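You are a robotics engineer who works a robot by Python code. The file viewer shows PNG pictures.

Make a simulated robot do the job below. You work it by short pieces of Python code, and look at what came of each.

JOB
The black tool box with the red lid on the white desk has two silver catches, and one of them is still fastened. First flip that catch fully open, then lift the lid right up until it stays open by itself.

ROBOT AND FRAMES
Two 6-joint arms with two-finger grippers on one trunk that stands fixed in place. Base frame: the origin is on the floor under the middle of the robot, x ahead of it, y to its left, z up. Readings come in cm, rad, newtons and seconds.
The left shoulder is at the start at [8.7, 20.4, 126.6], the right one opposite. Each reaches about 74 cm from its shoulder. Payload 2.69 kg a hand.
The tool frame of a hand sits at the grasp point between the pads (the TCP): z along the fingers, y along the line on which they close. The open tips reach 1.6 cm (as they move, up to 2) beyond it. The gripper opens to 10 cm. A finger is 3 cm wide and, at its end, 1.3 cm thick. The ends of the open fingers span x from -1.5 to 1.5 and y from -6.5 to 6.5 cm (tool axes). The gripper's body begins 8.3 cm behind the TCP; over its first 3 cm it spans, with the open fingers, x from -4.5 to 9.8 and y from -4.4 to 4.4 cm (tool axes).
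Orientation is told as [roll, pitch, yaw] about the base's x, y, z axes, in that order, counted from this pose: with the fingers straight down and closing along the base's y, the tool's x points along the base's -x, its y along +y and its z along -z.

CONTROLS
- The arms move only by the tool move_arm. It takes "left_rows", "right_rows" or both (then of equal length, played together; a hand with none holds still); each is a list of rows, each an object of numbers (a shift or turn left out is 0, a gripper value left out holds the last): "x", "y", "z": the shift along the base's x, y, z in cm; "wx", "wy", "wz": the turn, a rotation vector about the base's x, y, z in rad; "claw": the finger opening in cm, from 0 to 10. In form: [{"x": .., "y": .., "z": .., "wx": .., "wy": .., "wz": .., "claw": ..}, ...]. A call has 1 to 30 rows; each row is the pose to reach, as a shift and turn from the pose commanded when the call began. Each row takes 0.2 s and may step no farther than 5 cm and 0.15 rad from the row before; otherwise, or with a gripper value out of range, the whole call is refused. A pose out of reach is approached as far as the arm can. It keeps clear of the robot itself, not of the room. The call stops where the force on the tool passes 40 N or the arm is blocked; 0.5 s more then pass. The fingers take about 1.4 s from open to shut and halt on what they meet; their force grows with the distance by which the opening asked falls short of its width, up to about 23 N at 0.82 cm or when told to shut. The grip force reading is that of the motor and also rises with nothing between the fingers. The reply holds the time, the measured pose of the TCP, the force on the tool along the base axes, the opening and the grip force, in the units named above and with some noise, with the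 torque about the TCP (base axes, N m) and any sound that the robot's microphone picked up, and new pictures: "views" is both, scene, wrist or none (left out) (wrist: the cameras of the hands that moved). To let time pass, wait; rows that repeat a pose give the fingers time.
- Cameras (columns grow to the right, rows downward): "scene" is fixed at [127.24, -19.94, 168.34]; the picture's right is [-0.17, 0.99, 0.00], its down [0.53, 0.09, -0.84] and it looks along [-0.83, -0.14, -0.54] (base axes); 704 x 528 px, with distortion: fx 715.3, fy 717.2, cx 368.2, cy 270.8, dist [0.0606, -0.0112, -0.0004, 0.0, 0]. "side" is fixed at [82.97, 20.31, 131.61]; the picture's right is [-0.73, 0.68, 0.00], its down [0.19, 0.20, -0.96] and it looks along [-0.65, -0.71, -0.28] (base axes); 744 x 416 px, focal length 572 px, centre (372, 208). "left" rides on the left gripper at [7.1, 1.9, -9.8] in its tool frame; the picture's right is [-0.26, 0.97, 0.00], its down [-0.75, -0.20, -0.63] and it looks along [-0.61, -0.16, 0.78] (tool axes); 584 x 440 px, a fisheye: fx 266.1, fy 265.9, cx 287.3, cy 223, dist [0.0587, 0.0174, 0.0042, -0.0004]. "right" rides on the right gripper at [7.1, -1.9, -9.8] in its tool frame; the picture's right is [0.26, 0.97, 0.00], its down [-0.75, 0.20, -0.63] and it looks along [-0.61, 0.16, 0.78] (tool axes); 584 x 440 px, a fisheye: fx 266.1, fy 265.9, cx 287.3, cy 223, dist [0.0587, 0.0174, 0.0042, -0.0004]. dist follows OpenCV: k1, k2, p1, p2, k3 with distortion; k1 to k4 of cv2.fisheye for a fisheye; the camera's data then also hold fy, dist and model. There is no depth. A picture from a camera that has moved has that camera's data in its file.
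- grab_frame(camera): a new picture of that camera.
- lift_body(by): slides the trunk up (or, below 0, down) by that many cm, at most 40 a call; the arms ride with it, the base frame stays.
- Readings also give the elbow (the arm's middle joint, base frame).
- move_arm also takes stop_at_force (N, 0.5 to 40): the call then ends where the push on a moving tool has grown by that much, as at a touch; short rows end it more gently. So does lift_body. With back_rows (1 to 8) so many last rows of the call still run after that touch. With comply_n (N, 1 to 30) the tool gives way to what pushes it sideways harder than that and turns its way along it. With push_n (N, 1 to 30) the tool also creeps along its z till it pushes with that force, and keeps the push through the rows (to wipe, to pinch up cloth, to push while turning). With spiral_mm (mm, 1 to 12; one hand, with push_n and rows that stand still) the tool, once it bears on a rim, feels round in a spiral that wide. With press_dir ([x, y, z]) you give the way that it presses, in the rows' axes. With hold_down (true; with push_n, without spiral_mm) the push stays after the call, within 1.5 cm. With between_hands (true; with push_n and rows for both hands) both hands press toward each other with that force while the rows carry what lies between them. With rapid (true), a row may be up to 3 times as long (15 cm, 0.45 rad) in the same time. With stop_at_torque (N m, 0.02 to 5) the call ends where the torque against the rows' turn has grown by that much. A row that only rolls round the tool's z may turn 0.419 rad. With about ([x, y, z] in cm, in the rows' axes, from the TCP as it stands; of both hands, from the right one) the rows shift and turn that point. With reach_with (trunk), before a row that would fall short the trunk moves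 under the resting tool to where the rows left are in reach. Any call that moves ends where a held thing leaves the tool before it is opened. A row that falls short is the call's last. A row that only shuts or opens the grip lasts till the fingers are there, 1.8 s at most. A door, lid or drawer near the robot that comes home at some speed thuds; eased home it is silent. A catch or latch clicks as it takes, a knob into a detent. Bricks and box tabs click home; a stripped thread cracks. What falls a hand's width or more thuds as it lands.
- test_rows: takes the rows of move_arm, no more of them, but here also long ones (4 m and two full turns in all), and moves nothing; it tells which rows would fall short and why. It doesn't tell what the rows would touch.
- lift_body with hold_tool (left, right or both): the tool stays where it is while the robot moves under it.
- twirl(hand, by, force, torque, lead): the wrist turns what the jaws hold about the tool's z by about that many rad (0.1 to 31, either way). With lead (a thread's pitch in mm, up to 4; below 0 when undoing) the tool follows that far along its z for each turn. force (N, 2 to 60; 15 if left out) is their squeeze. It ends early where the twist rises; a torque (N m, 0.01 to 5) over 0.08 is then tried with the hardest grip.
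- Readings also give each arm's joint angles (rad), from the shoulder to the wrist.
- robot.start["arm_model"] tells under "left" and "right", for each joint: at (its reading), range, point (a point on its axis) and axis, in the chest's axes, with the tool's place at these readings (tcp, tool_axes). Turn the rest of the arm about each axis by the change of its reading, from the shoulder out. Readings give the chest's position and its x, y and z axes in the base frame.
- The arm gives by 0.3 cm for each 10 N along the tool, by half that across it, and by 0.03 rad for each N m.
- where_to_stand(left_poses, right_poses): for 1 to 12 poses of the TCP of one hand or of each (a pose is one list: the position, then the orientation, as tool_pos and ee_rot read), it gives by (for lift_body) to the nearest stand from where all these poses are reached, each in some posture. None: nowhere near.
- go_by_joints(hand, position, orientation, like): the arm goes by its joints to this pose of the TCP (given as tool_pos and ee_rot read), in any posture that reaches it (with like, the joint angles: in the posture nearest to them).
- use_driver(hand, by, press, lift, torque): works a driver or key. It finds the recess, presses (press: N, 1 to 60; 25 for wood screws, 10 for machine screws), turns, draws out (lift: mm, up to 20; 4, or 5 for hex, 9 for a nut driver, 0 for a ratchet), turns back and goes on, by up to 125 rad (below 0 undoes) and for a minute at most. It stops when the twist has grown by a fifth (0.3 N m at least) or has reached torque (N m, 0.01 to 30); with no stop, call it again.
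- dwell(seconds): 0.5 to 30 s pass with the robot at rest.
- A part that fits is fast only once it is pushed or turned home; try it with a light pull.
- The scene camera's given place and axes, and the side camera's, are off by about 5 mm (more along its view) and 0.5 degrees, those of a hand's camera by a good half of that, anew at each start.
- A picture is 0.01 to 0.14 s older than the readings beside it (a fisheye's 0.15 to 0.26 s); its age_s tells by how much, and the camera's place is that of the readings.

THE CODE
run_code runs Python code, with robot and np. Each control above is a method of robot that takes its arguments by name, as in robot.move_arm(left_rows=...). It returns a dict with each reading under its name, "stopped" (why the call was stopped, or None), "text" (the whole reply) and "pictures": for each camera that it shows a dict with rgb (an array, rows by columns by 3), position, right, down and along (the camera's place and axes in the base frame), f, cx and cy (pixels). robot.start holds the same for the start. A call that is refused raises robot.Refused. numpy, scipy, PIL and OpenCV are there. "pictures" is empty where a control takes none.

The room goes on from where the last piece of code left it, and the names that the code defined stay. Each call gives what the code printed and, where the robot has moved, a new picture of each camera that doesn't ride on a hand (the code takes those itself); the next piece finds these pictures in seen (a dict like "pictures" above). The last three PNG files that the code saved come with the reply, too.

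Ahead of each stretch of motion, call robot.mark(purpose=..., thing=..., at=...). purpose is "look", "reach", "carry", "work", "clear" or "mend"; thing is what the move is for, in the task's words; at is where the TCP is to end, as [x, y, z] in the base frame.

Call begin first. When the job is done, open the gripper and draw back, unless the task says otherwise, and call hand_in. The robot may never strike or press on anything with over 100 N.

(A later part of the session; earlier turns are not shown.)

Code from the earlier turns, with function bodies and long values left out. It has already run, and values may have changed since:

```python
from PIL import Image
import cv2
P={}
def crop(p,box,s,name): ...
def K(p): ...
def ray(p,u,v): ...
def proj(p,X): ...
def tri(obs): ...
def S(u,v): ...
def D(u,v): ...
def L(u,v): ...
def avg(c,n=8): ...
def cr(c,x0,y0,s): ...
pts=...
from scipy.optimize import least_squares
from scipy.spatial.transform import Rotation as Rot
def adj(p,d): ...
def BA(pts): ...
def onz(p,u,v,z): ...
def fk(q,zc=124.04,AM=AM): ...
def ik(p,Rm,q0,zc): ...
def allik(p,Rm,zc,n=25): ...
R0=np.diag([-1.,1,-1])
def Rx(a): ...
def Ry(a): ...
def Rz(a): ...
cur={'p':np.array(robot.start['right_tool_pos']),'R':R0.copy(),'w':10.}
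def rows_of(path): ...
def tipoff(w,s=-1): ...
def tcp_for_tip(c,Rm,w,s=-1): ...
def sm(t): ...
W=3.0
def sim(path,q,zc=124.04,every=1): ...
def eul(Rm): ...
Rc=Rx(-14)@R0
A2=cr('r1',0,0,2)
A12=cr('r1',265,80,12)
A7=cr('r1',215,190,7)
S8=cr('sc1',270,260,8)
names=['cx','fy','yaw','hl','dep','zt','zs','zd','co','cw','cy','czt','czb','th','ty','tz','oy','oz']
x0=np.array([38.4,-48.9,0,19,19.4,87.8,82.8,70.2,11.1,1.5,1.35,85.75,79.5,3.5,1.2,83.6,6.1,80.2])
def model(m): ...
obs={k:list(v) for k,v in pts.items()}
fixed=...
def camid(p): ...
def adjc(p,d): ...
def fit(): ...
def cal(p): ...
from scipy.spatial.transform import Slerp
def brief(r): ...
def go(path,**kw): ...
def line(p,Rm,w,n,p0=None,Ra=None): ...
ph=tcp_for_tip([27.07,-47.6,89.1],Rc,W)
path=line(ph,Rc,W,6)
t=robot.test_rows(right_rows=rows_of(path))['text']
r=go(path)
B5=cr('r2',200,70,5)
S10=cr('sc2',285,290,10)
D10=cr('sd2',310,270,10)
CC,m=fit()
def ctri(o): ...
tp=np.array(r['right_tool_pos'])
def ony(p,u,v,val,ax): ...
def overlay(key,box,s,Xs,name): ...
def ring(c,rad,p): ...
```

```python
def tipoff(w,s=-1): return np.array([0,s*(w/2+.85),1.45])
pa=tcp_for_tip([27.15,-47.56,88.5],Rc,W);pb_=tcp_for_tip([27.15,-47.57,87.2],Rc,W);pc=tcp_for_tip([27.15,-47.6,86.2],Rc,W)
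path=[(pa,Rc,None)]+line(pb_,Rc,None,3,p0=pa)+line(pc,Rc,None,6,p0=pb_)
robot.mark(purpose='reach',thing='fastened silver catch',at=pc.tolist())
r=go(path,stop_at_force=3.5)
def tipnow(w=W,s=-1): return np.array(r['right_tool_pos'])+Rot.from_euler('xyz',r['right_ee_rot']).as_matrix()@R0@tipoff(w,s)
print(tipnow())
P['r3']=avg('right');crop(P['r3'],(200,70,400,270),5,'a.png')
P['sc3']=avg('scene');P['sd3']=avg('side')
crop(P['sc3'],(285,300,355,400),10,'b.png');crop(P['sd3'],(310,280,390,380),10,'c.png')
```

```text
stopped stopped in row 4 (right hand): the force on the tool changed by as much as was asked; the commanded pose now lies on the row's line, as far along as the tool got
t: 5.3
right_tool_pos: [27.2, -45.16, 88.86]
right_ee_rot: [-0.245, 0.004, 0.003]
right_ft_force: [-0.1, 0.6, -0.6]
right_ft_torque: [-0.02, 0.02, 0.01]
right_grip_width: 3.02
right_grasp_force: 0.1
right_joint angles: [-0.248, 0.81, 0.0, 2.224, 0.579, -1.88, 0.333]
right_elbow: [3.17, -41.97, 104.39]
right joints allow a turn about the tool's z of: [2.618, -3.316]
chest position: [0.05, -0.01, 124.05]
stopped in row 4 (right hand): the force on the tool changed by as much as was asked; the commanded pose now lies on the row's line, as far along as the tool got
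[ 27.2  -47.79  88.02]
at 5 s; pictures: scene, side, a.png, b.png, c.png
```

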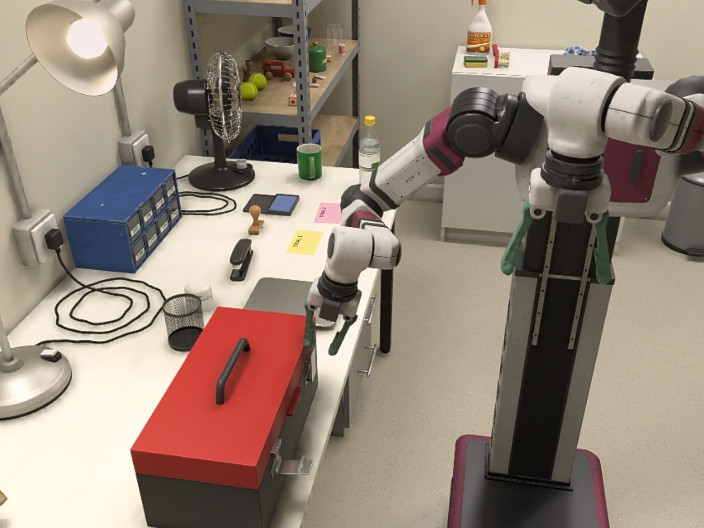

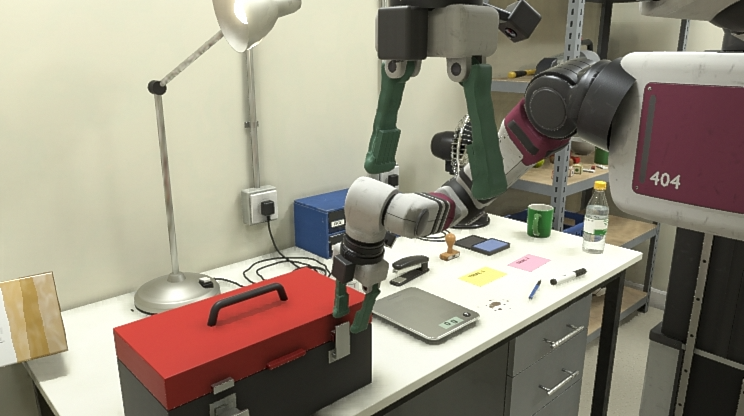

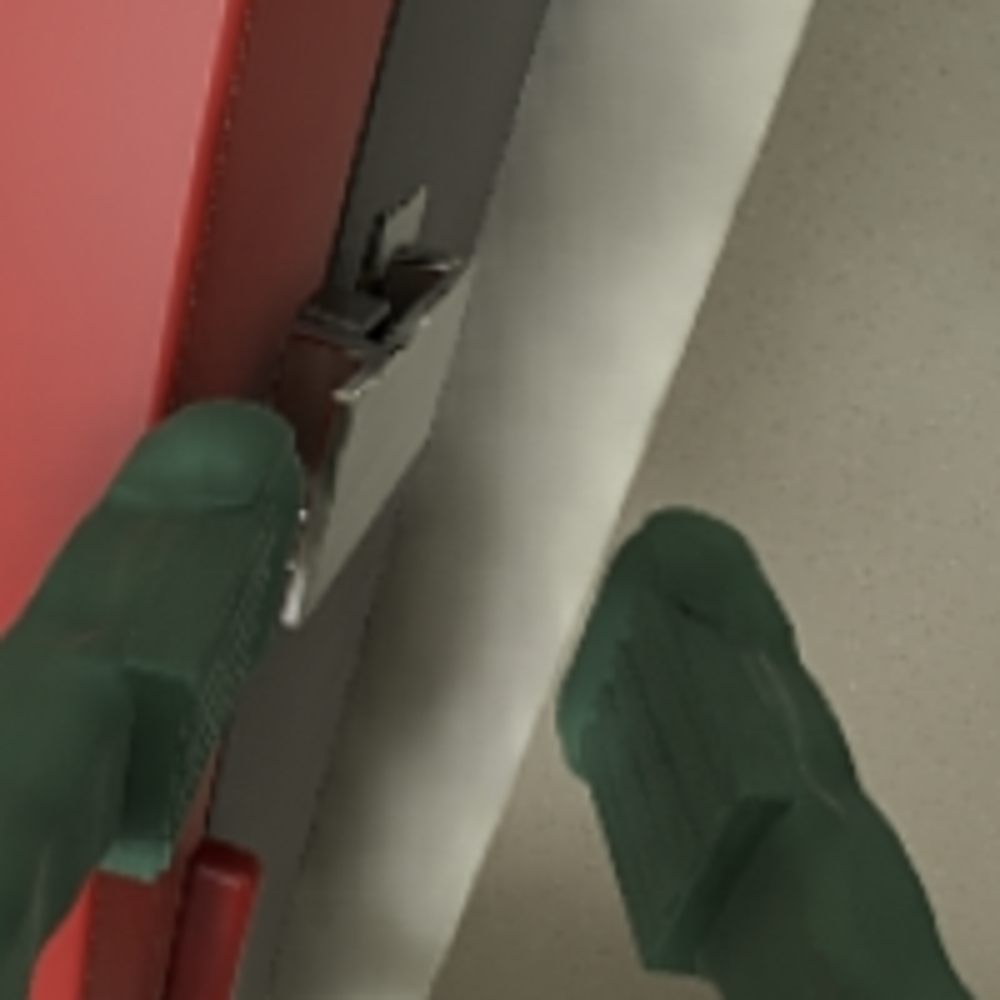

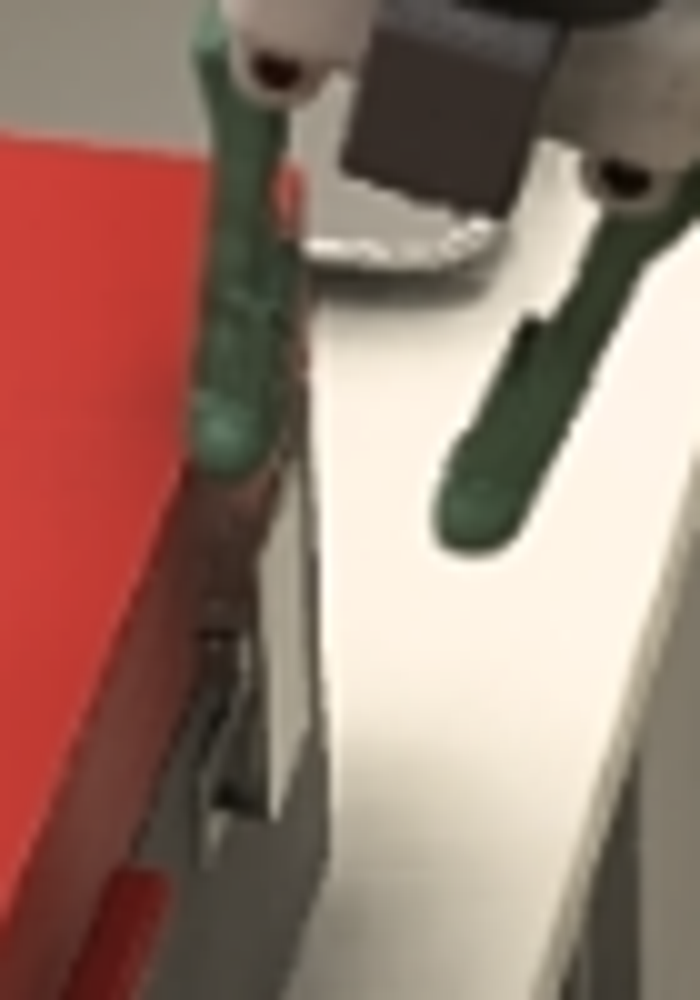

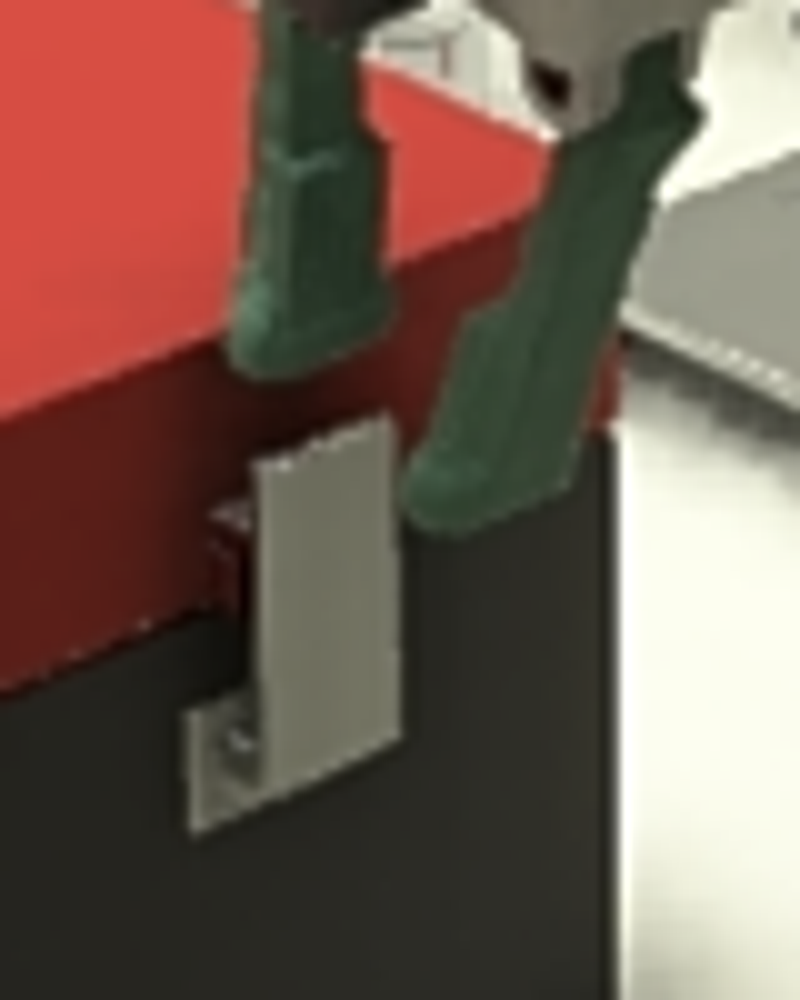

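```python
p0=cur['p'].copy();Rn=cur['R'].copy()
ds=[(0.2,0),(0.27,-.1),(0.27,-.35),(0.26,-.65),(0.25,-.95),(0.24,-1.15),(0.24,-1.35),(0.24,-1.5),(0.24,-1.65),(0.24,-1.8)]
path=[(p0+[0,a,b],Rn,None) for a,b in ds]
robot.mark(purpose='reach',thing='fastened silver catch',at=path[-1][0].tolist())
r=go(path,stop_at_force=4)
print(tipnow())
def look(k,hb=(200,70,400,270),sb=(285,300,355,400),db=(310,280,390,380)):
    P['r'+k]=avg('right');P['sc'+k]=avg('scene');P['sd'+k]=avg('side')
    for key,b,n in [('r',hb,'a.png'),('sc',sb,'b.png'),('sd',db,'c.png')]:
        crop(P[key+k],b,max(2,1000//max(b[2]-b[0],b[3]-b[1])),n)
look('4')
```

```text
stopped stopped in row 9 (right hand): the force on the tool changed by as much as was asked; the commanded pose now lies on the row's line, as far along as the tool got
t: 7.5
right_tool_pos: [27.18, -44.58, 87.71]
right_ee_rot: [-0.245, 0.004, 0.003]
right_ft_force: [1.3, 0.1, 0.5]
right_ft_torque: [-0.01, 0.01, 0.01]
right_grip_width: 3.02
right_grasp_force: 0.5
right_joint angles: [-0.239, 0.738, 0.0, 2.19, 0.506, -1.881, 0.278]
right_elbow: [3.14, -40.53, 102.93]
right joints allow a turn about the tool's z of: [2.618, -3.142]
chest position: [0.04, 0.02, 124.05]
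stopped in row 9 (right hand): the force on the tool changed by as much as was asked; the commanded pose now lies on the row's line, as far along as the tool got
[ 27.18 -47.21  86.87]
at 7 s; pictures: scene, side, a.png, b.png, c.png
```

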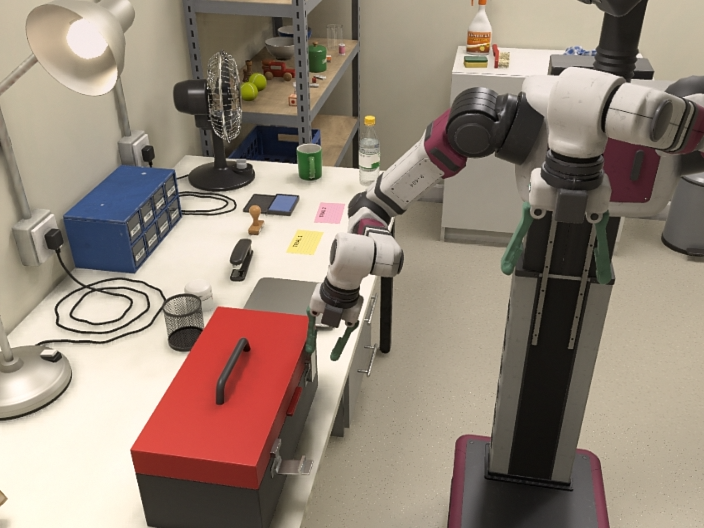

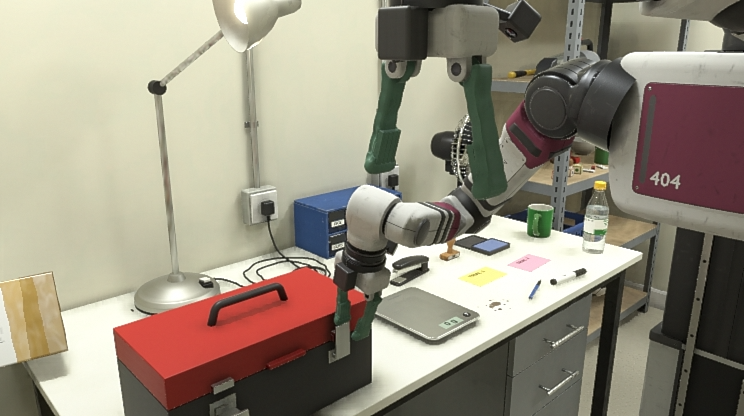

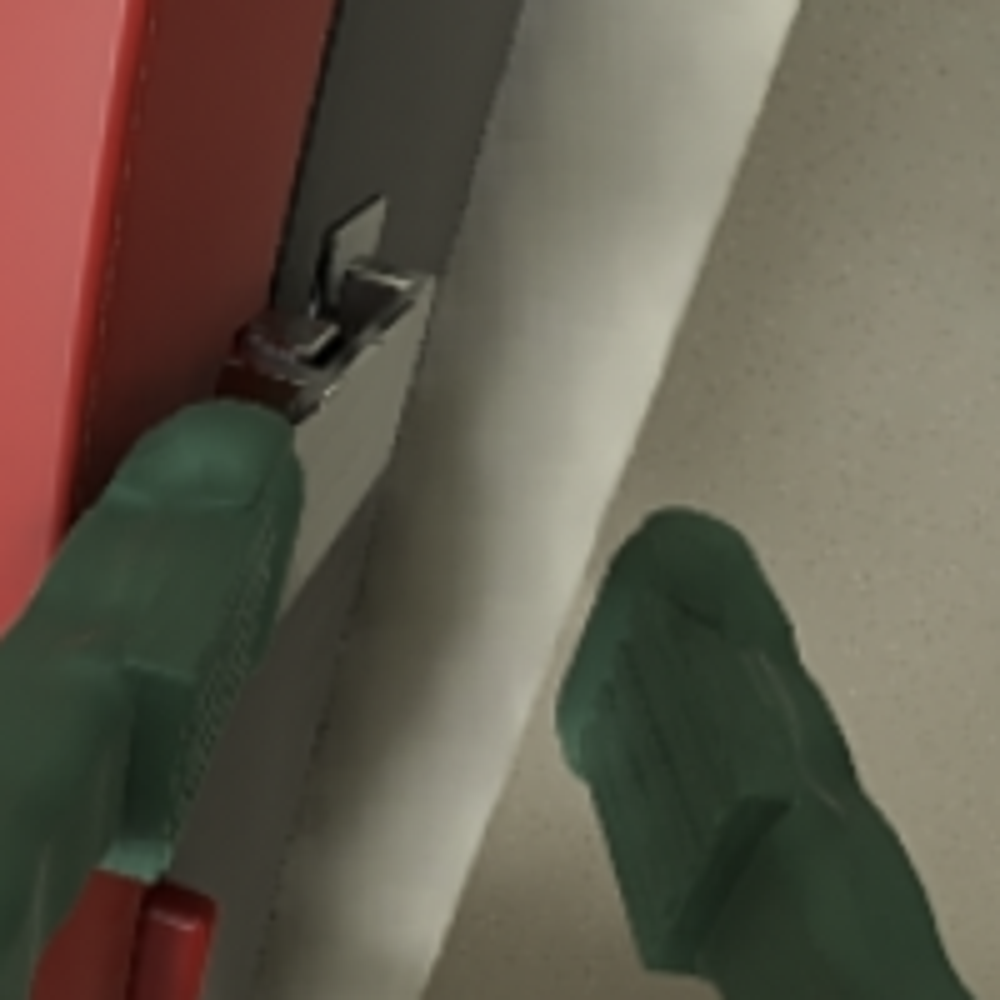

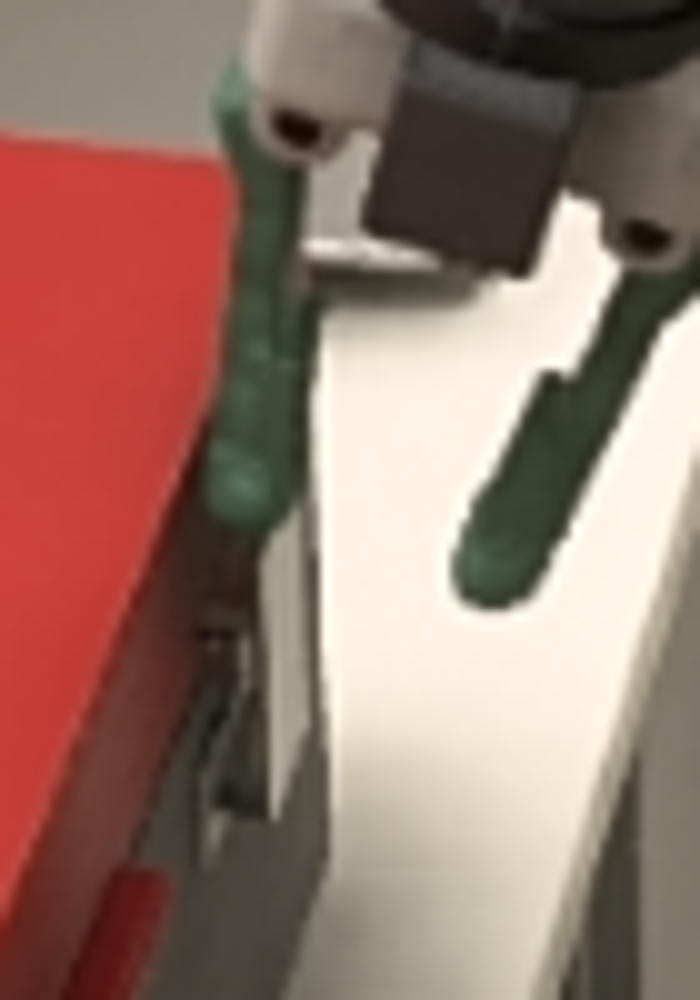

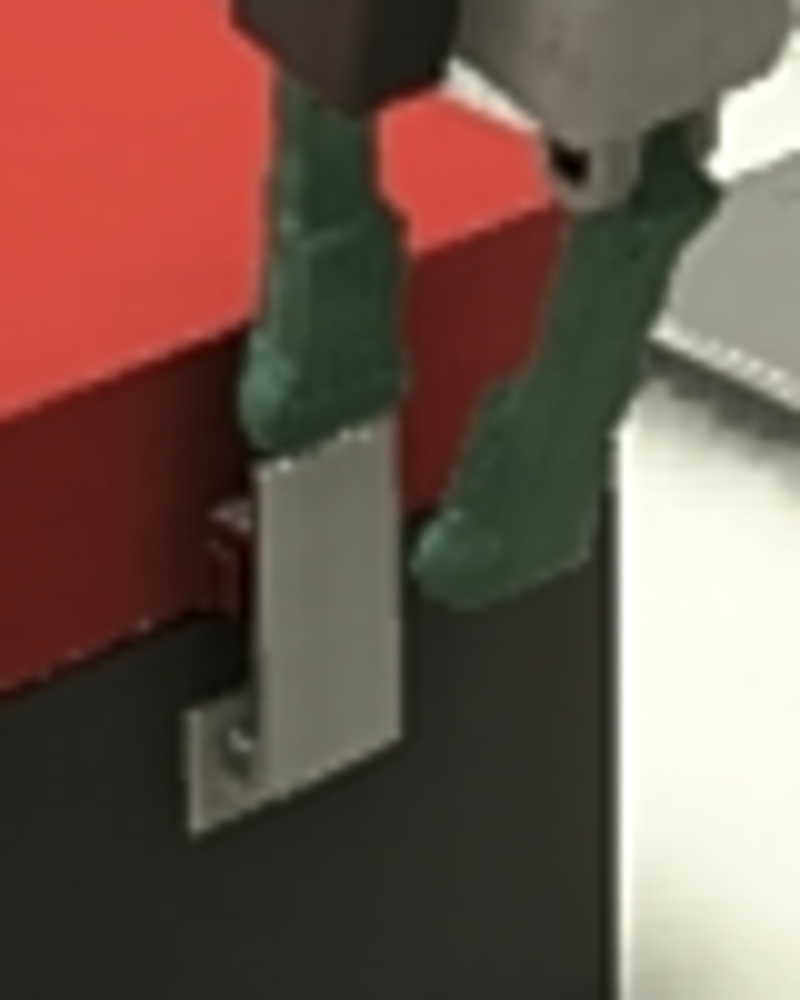

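```python
for k in ['r2','r3','r4']: print(k,P[k]['position'],P[k]['along'].round(4).tolist())
B53=cr('r3',200,70,5);B54=cr('r4',200,70,5)
for B,uvs in [(B5,[(303,10),(222,385)]),(B53,[(238,10),(165,405)]),(B54,[(136,10),(70,500)])]:
    print([ony(*B(*uv),m['zt'],2) for uv in uvs])
for B,uv in [(B5,(501,258)),(B53,(472,262)),(B54,(436,278))]: print(ony(*B(*uv),m['czb'],2))
for i in range(4):
    g=robot.grab_frame(camera='right');print(g['pictures']['right']['position'],g.get('right_tool_pos'),g.get('right_ft_force'))
```

```text
r2 [ 19.96 -44.71  99.91] [0.6062, -0.0287, -0.7948]
r3 [ 20.17 -44.63  99.01] [0.6061, -0.0291, -0.7948]
r4 [ 20.19 -44.19  97.86] [0.6069, -0.0302, -0.7942]
[array([ 21.82, -48.32,  87.97]), array([ 25.57, -48.33,  87.97])]
[array([ 22.03, -48.52,  87.97]), array([ 25.74, -48.5 ,  87.97])]
[array([ 22.07, -48.49,  87.97]), array([ 26.41, -48.42,  87.97])]
[ 25.74 -46.89  79.99]
[ 25.89 -47.1   79.99]
[ 25.97 -46.95  79.99]
[ 20.19 -44.19  97.86] None None
[ 20.19 -44.19  97.86] None None
[ 20.19 -44.19  97.86] None None
[ 20.19 -44.19  97.86] None None
at 7 s; pictures: none, as the robot has not moved
```

```python
cur['R']=Rc.copy();cur['p']=np.array([27.15,-44.67,87.72])
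Hc=np.array([27.15,-47.65,80.72])
def ctip(th,s,u):
    t=np.radians(th);return Hc+s*np.array([0,np.sin(t),np.cos(t)])+u*np.array([0,np.cos(t),-np.sin(t)])
print(cur['p']+Rc@tipoff(W))
seq=[(0,6.08,.17),(0,5.88,.17),(2,5.78,.15),(5,5.68,.1),(9,5.52,.03),(13,5.36,-.04),(17,5.22,-.1),(22,5.1,-.12),(27,5.03,-.12),(32,5.0,-.12)]
path=[(tcp_for_tip(ctip(*a),Rc,W),Rc,None) for a in seq]
for a in seq: print(ctip(*a))
robot.mark(purpose='work',thing='fastened silver catch',at=path[-1][0].tolist())
r=go(path,stop_at_force=18)
print(tipnow());look('5')
```

```text
[ 27.15 -47.3   86.88]
[ 27.15 -47.48  86.8 ]
[ 27.15 -47.48  86.6 ]
[ 27.15 -47.3   86.49]
[ 27.15 -47.06  86.37]
[ 27.15 -46.76  86.17]
[ 27.15 -46.48  85.95]
[ 27.15 -46.22  85.74]
[ 27.15 -45.85  85.49]
[ 27.15 -45.47  85.26]
[ 27.15 -45.1   85.02]
stopped None
t: 10.0
right_tool_pos: [27.13, -42.45, 85.95]
right_ee_rot: [-0.245, 0.004, 0.003]
right_ft_force: [-0.1, 0.1, 0.4]
right_ft_torque: [0.02, 0.02, -0.04]
right_grip_width: 3.02
right_grasp_force: 0.0
right_joint angles: [-0.211, 0.562, 0.0, 2.162, 0.333, -1.925, 0.173]
right_elbow: [3.71, -36.35, 99.86]
right joints allow a turn about the tool's z of: [2.793, -3.142]
chest position: [0.06, -0.02, 124.05]
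[ 27.13 -45.08  85.11]
at 10 s; pictures: scene, side, a.png, b.png, c.png
```

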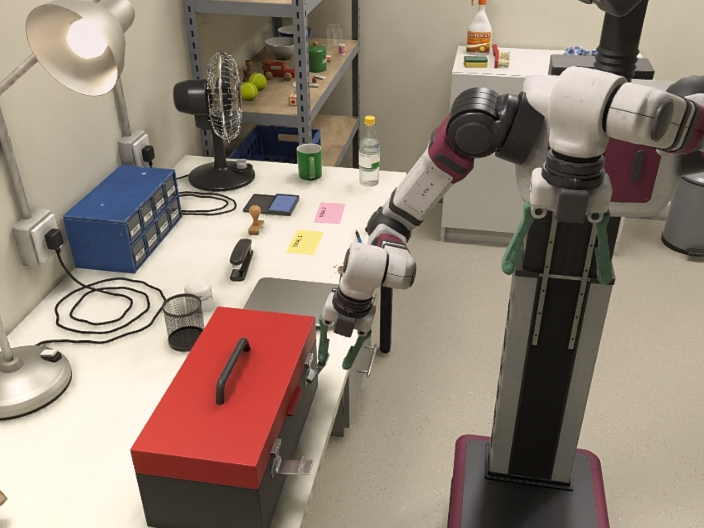

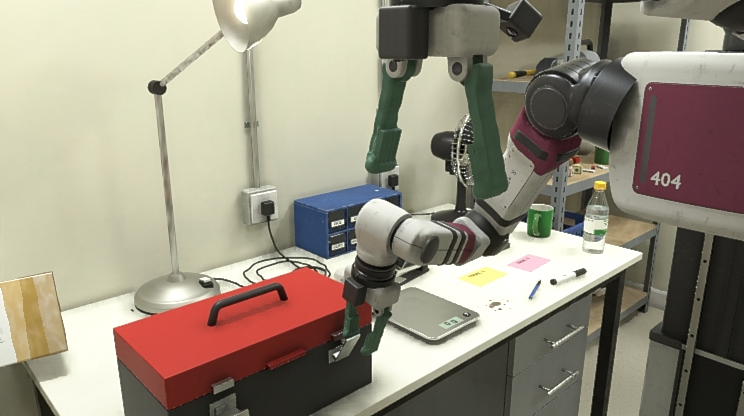

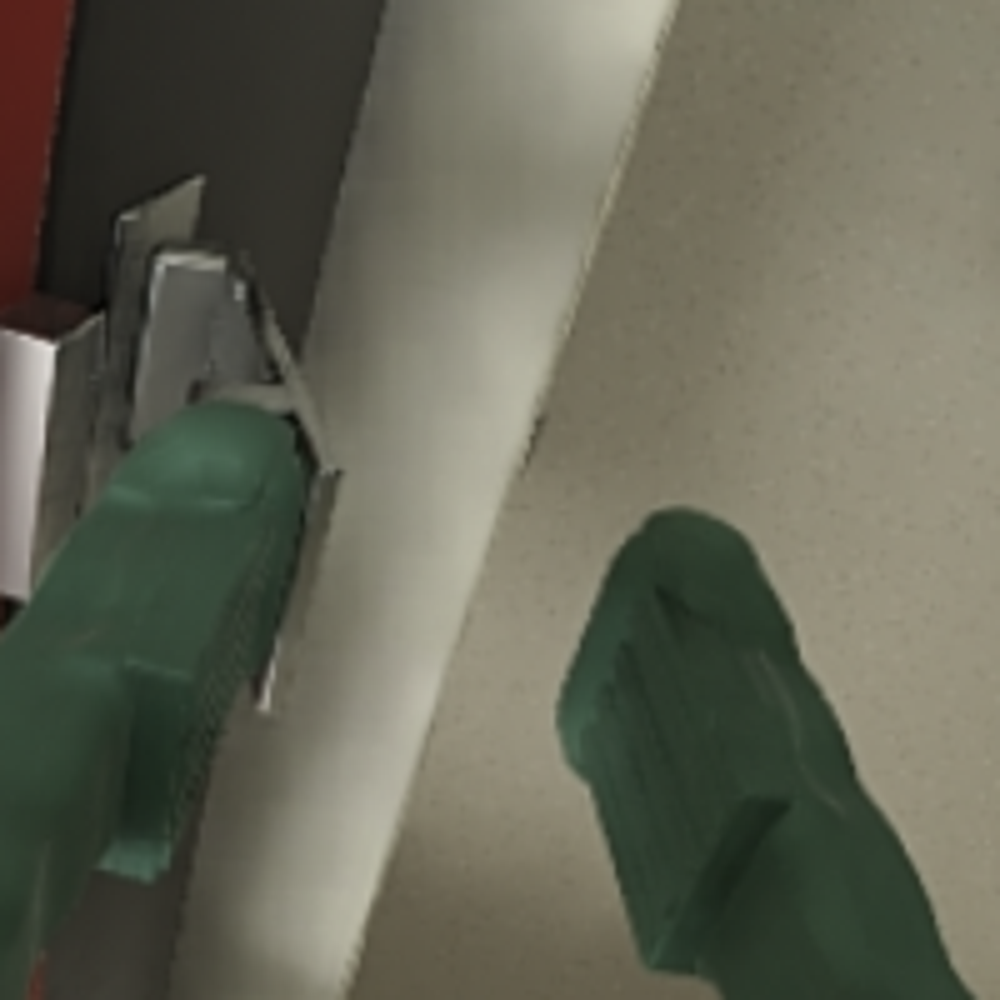

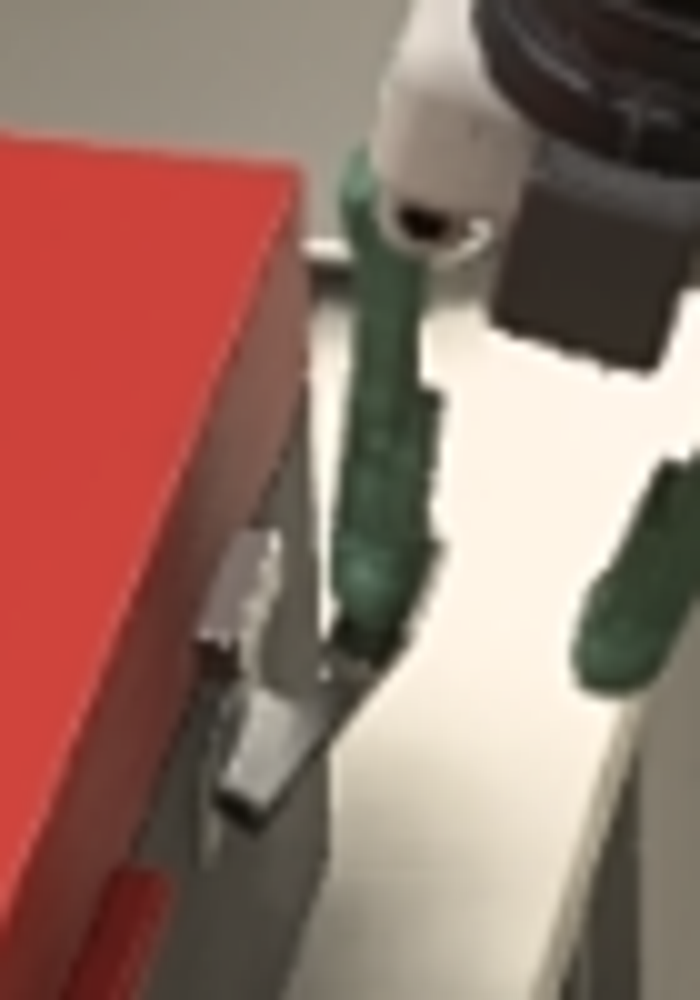

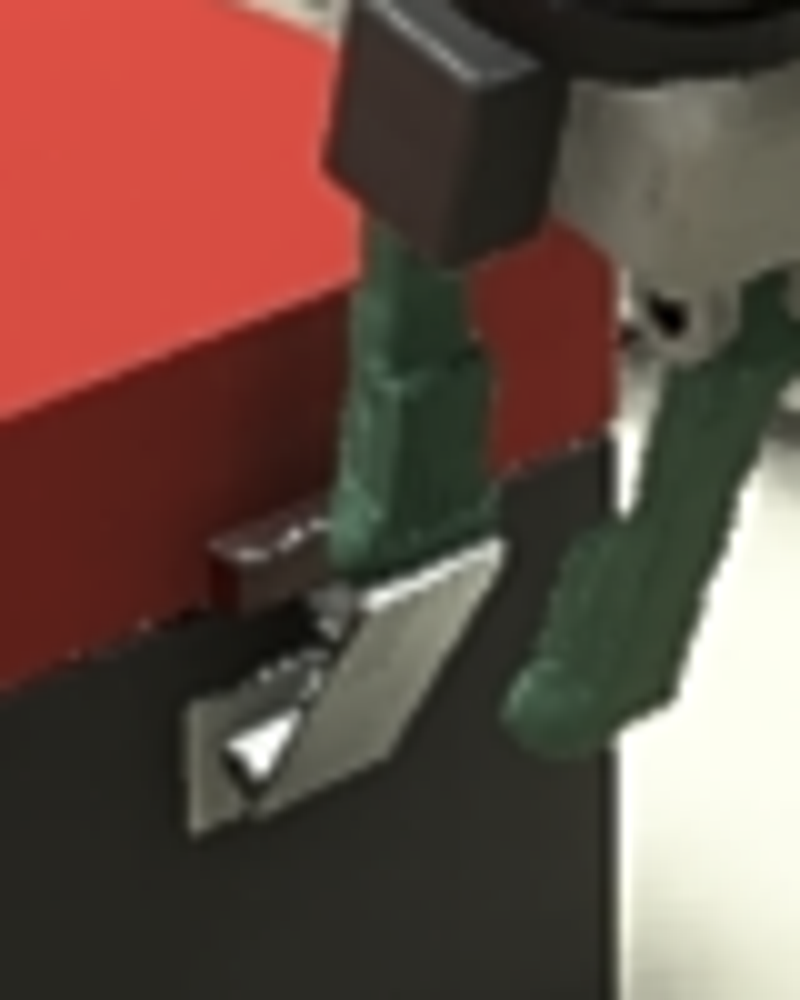

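```python
B55=cr('r5',200,70,5);S5=cr('sc5',285,300,10);D5=cr('sd5',310,280,10)
print('tip -x',ctri([B55(342,472),S5(441,542),D5(505,547)]))
print('tip +x',ctri([B55(271,714),S5(409,641),D5(368,607)]))
print('bot +x',ctri([S5(262,832),D5(255,823)]))
print('bot -x',ctri([B55(245,253),D5(385,762)]))
a0=np.array([-46.95,86.13]);b0=np.array([-46.95,79.99])
a1=(ctri([B55(342,472),S5(441,542),D5(505,547)])[0]+ctri([B55(271,714),S5(409,641),D5(368,607)])[0])[1:]/2
b1=(ctri([S5(262,832),D5(255,823)])[0]+ctri([B55(245,253),D5(385,762)])[0])[1:]/2
th=np.arctan2(*(a1-b1));Rr=np.array([[np.cos(th),np.sin(th)],[-np.sin(th),np.cos(th)]])
print(np.degrees(th),np.linalg.norm(a1-b1),np.linalg.solve(np.eye(2)-Rr,(a1+b1)/2-Rr@(a0+b0)/2))
ths=list(range(38,81,6))+list(range(83,111,3))
path=[(tcp_for_tip(ctip(t,5.0,-.12),Rx(-14-(t-32)*.2)@R0,W),Rx(-14-(t-32)*.2)@R0,None) for t in ths]
print(robot.test_rows(right_rows=rows_of(path))['text']);_=sim(path,r['right_joint angles'],every=3)
```

```text
tip -x (array([ 25.9 , -44.17,  84.78]), [0.09, 0.11, 0.17])
tip +x (array([ 28.85, -44.2 ,  84.81]), [0.14, 0.04, 0.16])
bot +x (array([ 28.6 , -47.25,  79.43]), [0.11, 0.11])
bot -x (array([ 25.97, -47.12,  79.52]), [0.07, 0.07])
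29.419076151748353 6.107569074517297 [-48.08  80.19]
every row is in reach
[ 27.15 -42.02  85.52] [-0.21  0.5   0.    2.15  0.24 -1.93  0.13] 0.0 [  3.55 -34.93  98.86]
[ 27.15 -40.88  84.23] [-0.19  0.34  0.    2.1   0.01 -1.91  0.01] 0.0 [  3.97 -30.79  96.96]
[ 27.15 -40.15  82.66] [-0.19  0.22  0.    2.02 -0.17 -1.83 -0.06] 0.0 [  4.05 -27.53  96.01]
[ 27.15 -39.93  81.52] [-0.19  0.16  0.    1.96 -0.27 -1.76 -0.08] 0.0 [  3.99 -25.93  95.7 ]
[ 27.15 -39.91  80.65] [-0.19  0.13  0.    1.91 -0.33 -1.7  -0.08] 0.0 [  3.93 -25.02  95.58]
[ 27.15 -40.01  79.78] [-0.2   0.11  0.    1.86 -0.38 -1.65 -0.07] 0.0 [  3.87 -24.36  95.5 ]
at 10 s; pictures: scene, side
```

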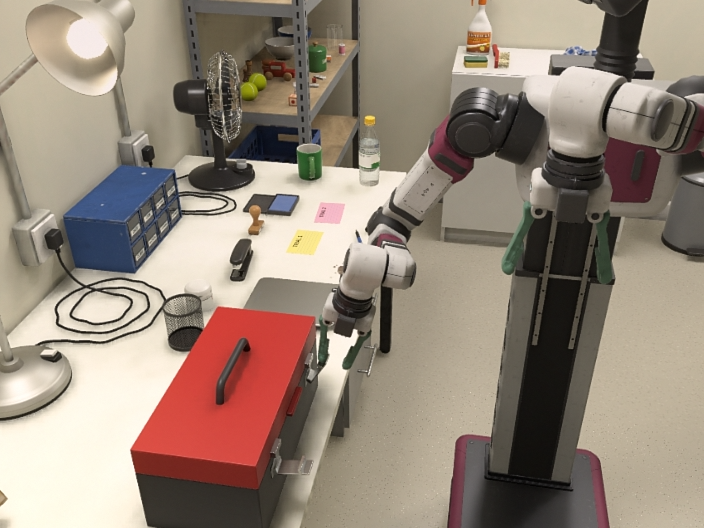

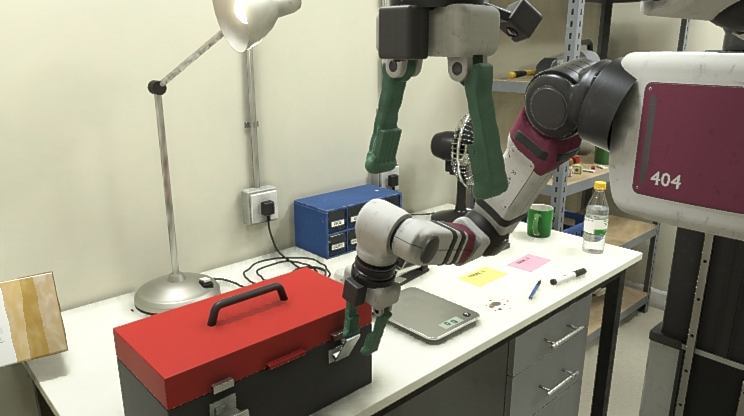

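```python
Hc=np.array([27.25,-47.92,80.38])
ths=list(range(36,77,5))+list(np.arange(79,112,2.5))
def cpose(t):
    Rm=Rx(-14-(t-31)*.2)@R0
    return (tcp_for_tip(ctip(t,5.38,0),Rm,W),Rm,None)
path=[cpose(t) for t in ths]
robot.mark(purpose='work',thing='fastened silver catch',at=cpose(90)[0].tolist())
r=go(path,stop_at_force=3.5)
print(tipnow(),ths);look('6',hb=(120,70,400,300),sb=(285,320,365,420),db=(310,300,400,400))
```

```text
stopped stopped in row 13 (right hand): the force on the tool changed by as much as was asked; the commanded pose now lies on the row's line, as far along as the tool got
t: 13.0
right_tool_pos: [27.3, -39.98, 81.72]
right_ee_rot: [-0.429, -0.004, 0.004]
right_ft_force: [-0.8, 0.2, 0.9]
right_ft_torque: [-0.03, 0.03, 0.01]
right_grip_width: 3.02
right_grasp_force: 0.1
right_joint angles: [-0.185, 0.169, 0.0, 1.967, -0.262, -1.768, -0.079]
right_elbow: [4.31, -25.93, 96.01]
right joints allow a turn about the tool's z of: [2.967, -2.793]
chest position: [0.04, 0.03, 124.05]
stopped in row 13 (right hand): the force on the tool changed by as much as was asked; the commanded pose now lies on the row's line, as far along as the tool got
[ 27.31 -42.72  81.38] [36, 41, 46, 51, 56, 61, 66, 71, 76, np.float64(79.0), np.float64(81.5), np.float64(84.0), np.float64(86.5), np.float64(89.0), np.float64(91.5), np.float64(94.0), np.float64(96.5), np.float64(99.0), np.float64(101.5), np.float64(104.0), np.float64(106.5), np.float64(109.0), np.float64(111.5)]
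at 13 s; pictures: scene, side, a.png, b.png, c.png
```

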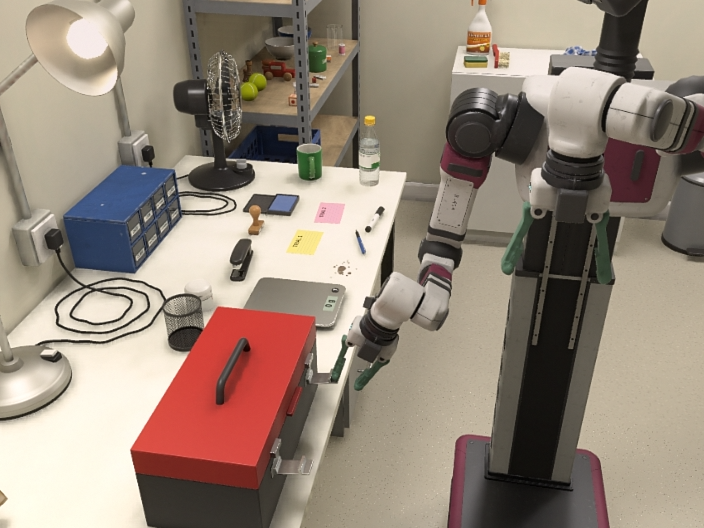

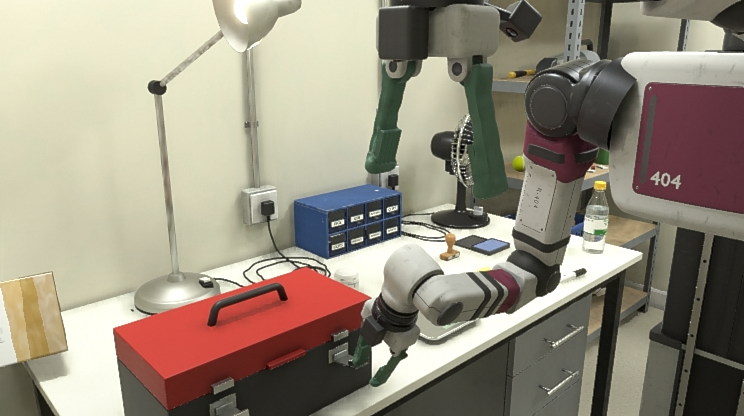

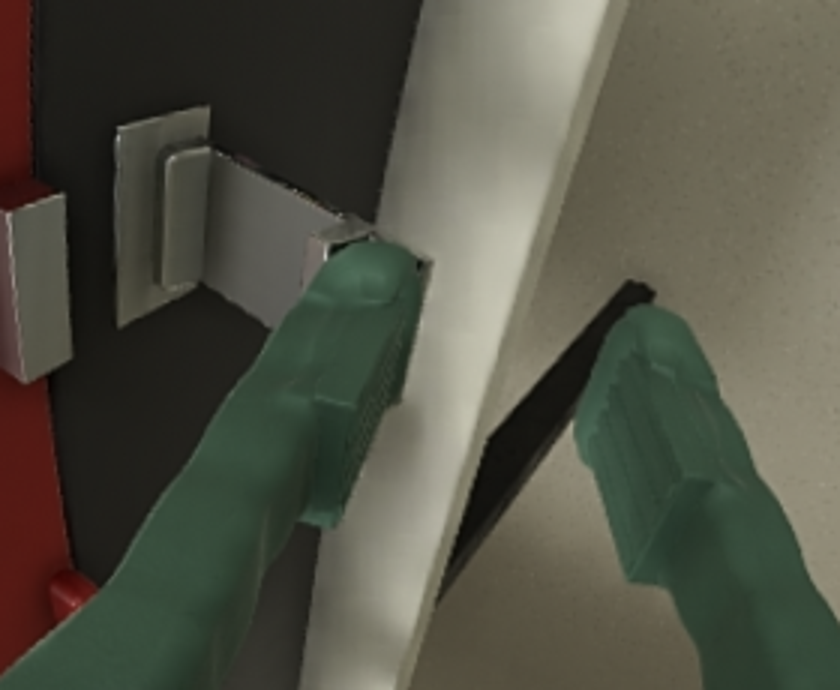

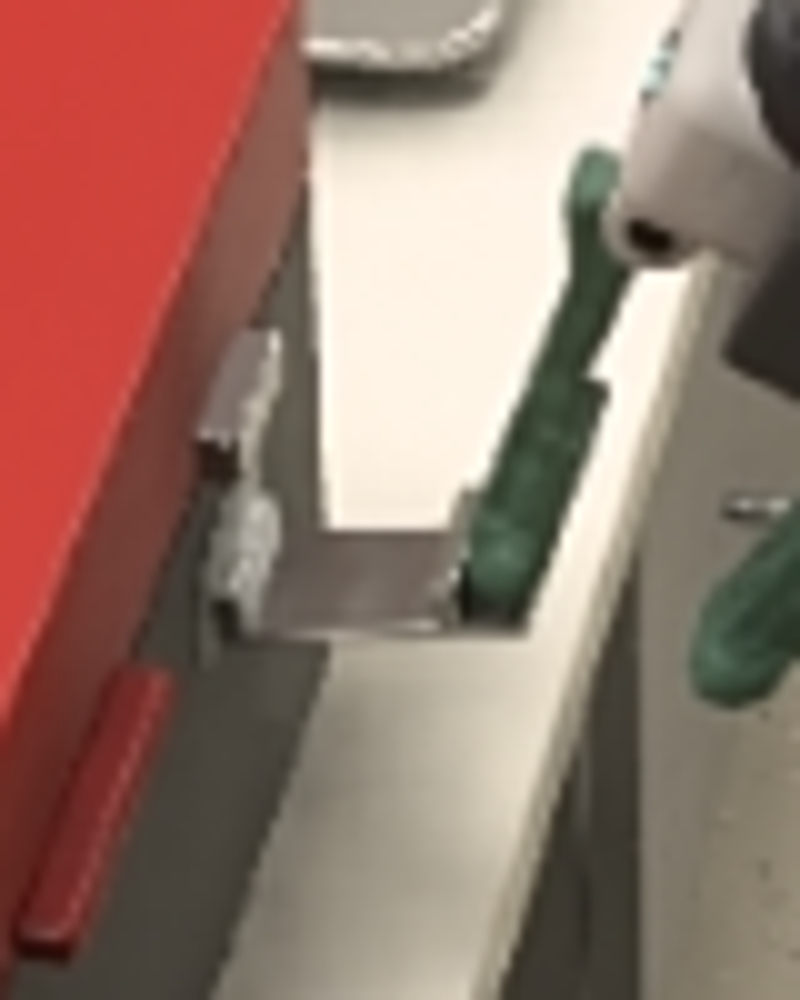

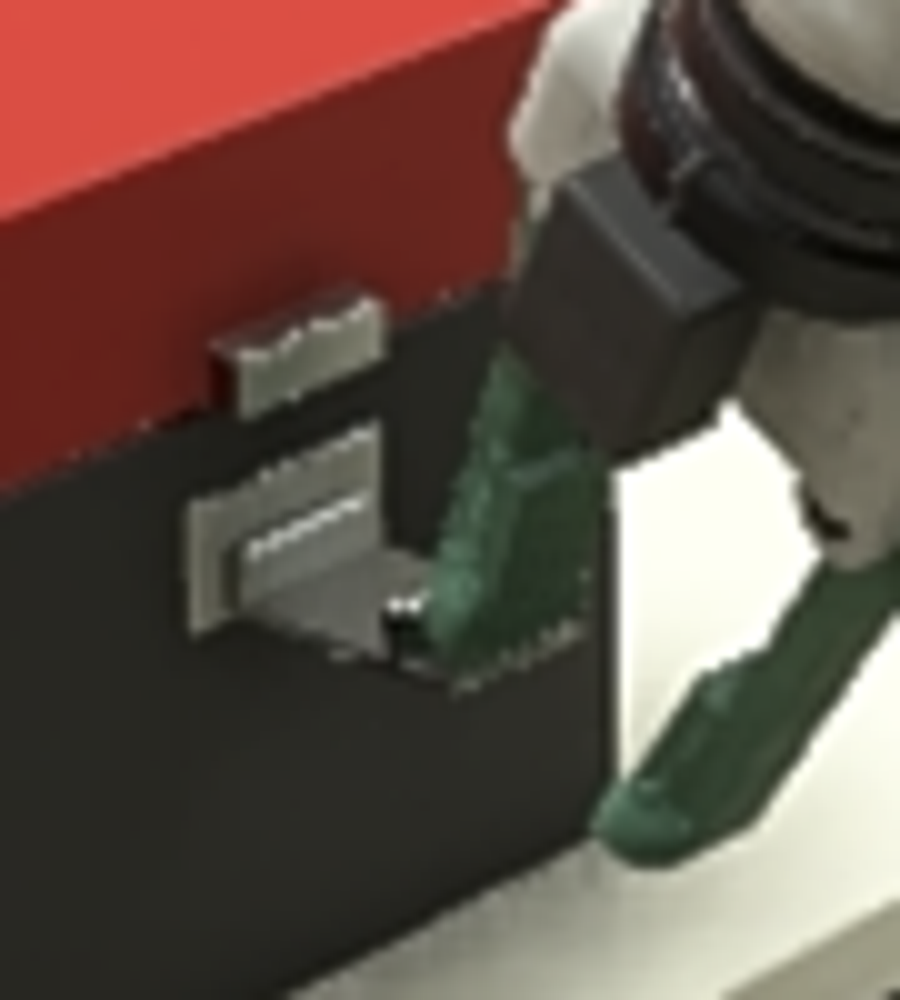

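```python
S6=cr('sc6',285,320,10);D6=cr('sd6',310,300,10);B6=cr('r6',120,70,3)
X1=ctri([S6(528,631),D6(456,689),B6(401,404)]);X2=ctri([D6(583,628),B6(433,260)])
print(X1,X2,'other catch tip',model(m)['open tip +x'])
assert abs((X1[0][2]+X2[0][2])/2-m['oz'])<0.45
cur['p']=np.array([27.25,-39.96,81.65]);cur['R']=Rx(-24.55)@R0
pg=np.array([37.5,-43.9,83.6]);p0=cur['p'].copy();N=14;path=[]
for t in np.arange(1,N+1)/N:
    fx=sm(np.clip((t-.08)/.85,0,1));fy=sm(np.clip((t-.45)/.55,0,1));fz=1-(1-min(1,t/.4))**2
    fr=.5*sm(t)+.5*np.clip((t-.07)/.93,0,1)
    path.append((p0+(pg-p0)*[fx,fy,fz]+[0,.3*np.sin(np.pi*min(1,t/.5)),0],Rx(-24.55-65.45*fr)@R0,1.5 if t>.3 else None))
for p,Rm,w in path: print(p+Rm@tipoff(3,-1),p+Rm@tipoff(3,1))
t=robot.test_rows(right_rows=rows_of(path))['text'];print(t)
assert 'every row' in t
robot.mark(purpose='reach',thing='red lid (front lip)',at=pg.tolist())
r=go(path)
look('7',hb=(160,60,410,310),sb=(265,360,355,450),db=(255,320,355,416))
```

```text
(array([ 28.78, -42.08,  80.52]), [0.03, 0.11, 0.08]) (array([ 25.92, -42.12,  80.46]), [0.1, 0.1]) other catch tip [ 50.69 -42.26  80.42]
[ 27.25 -42.57  81.97] [ 27.25 -38.32  79.97]
[ 27.41 -42.48  82.66] [ 27.41 -38.37  80.39]
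[ 27.94 -42.43  83.27] [ 27.94 -38.51  80.67]
[ 28.76 -42.41  83.78] [ 28.76 -38.74  80.84]
[ 29.81 -42.42  84.18] [ 29.81 -39.05  80.9 ]
[ 31.01 -42.45  84.47] [ 31.01 -39.43  80.87]
[ 32.28 -42.57  84.74] [ 32.28 -39.94  80.84]
[ 33.57 -42.83  85.  ] [ 33.57 -40.63  80.84]
[ 34.78 -43.3   85.23] [ 34.78 -41.53  80.88]
[ 35.85 -43.87  85.44] [ 35.85 -42.54  80.93]
[ 36.71 -44.46  85.62] [ 36.71 -43.53  81.01]
[ 37.29 -44.96  85.76] [ 37.29 -44.4   81.09]
[ 37.5  -45.29  85.87] [ 37.5  -45.04  81.18]
[ 37.5  -45.35  85.95] [ 37.5  -45.35  81.25]
every row is in reach
stopped None
t: 16.3
right_tool_pos: [37.58, -43.84, 83.75]
right_ee_rot: [-1.575, 0.0, 0.0]
right_ft_force: [-0.1, -0.1, -0.4]
right_ft_torque: [0.02, 0.0, -0.01]
right_grip_width: 1.49
right_grasp_force: 0.0
right_joint angles: [0.288, 0.077, 0.0, 0.557, -1.47, -1.56, 0.737]
right_elbow: [17.94, -23.05, 97.39]
right joints allow a turn about the tool's z of: [2.269, -3.665]
chest position: [0.06, 0.03, 124.05]
at 16 s; pictures: scene, side, a.png, b.png, c.png
```

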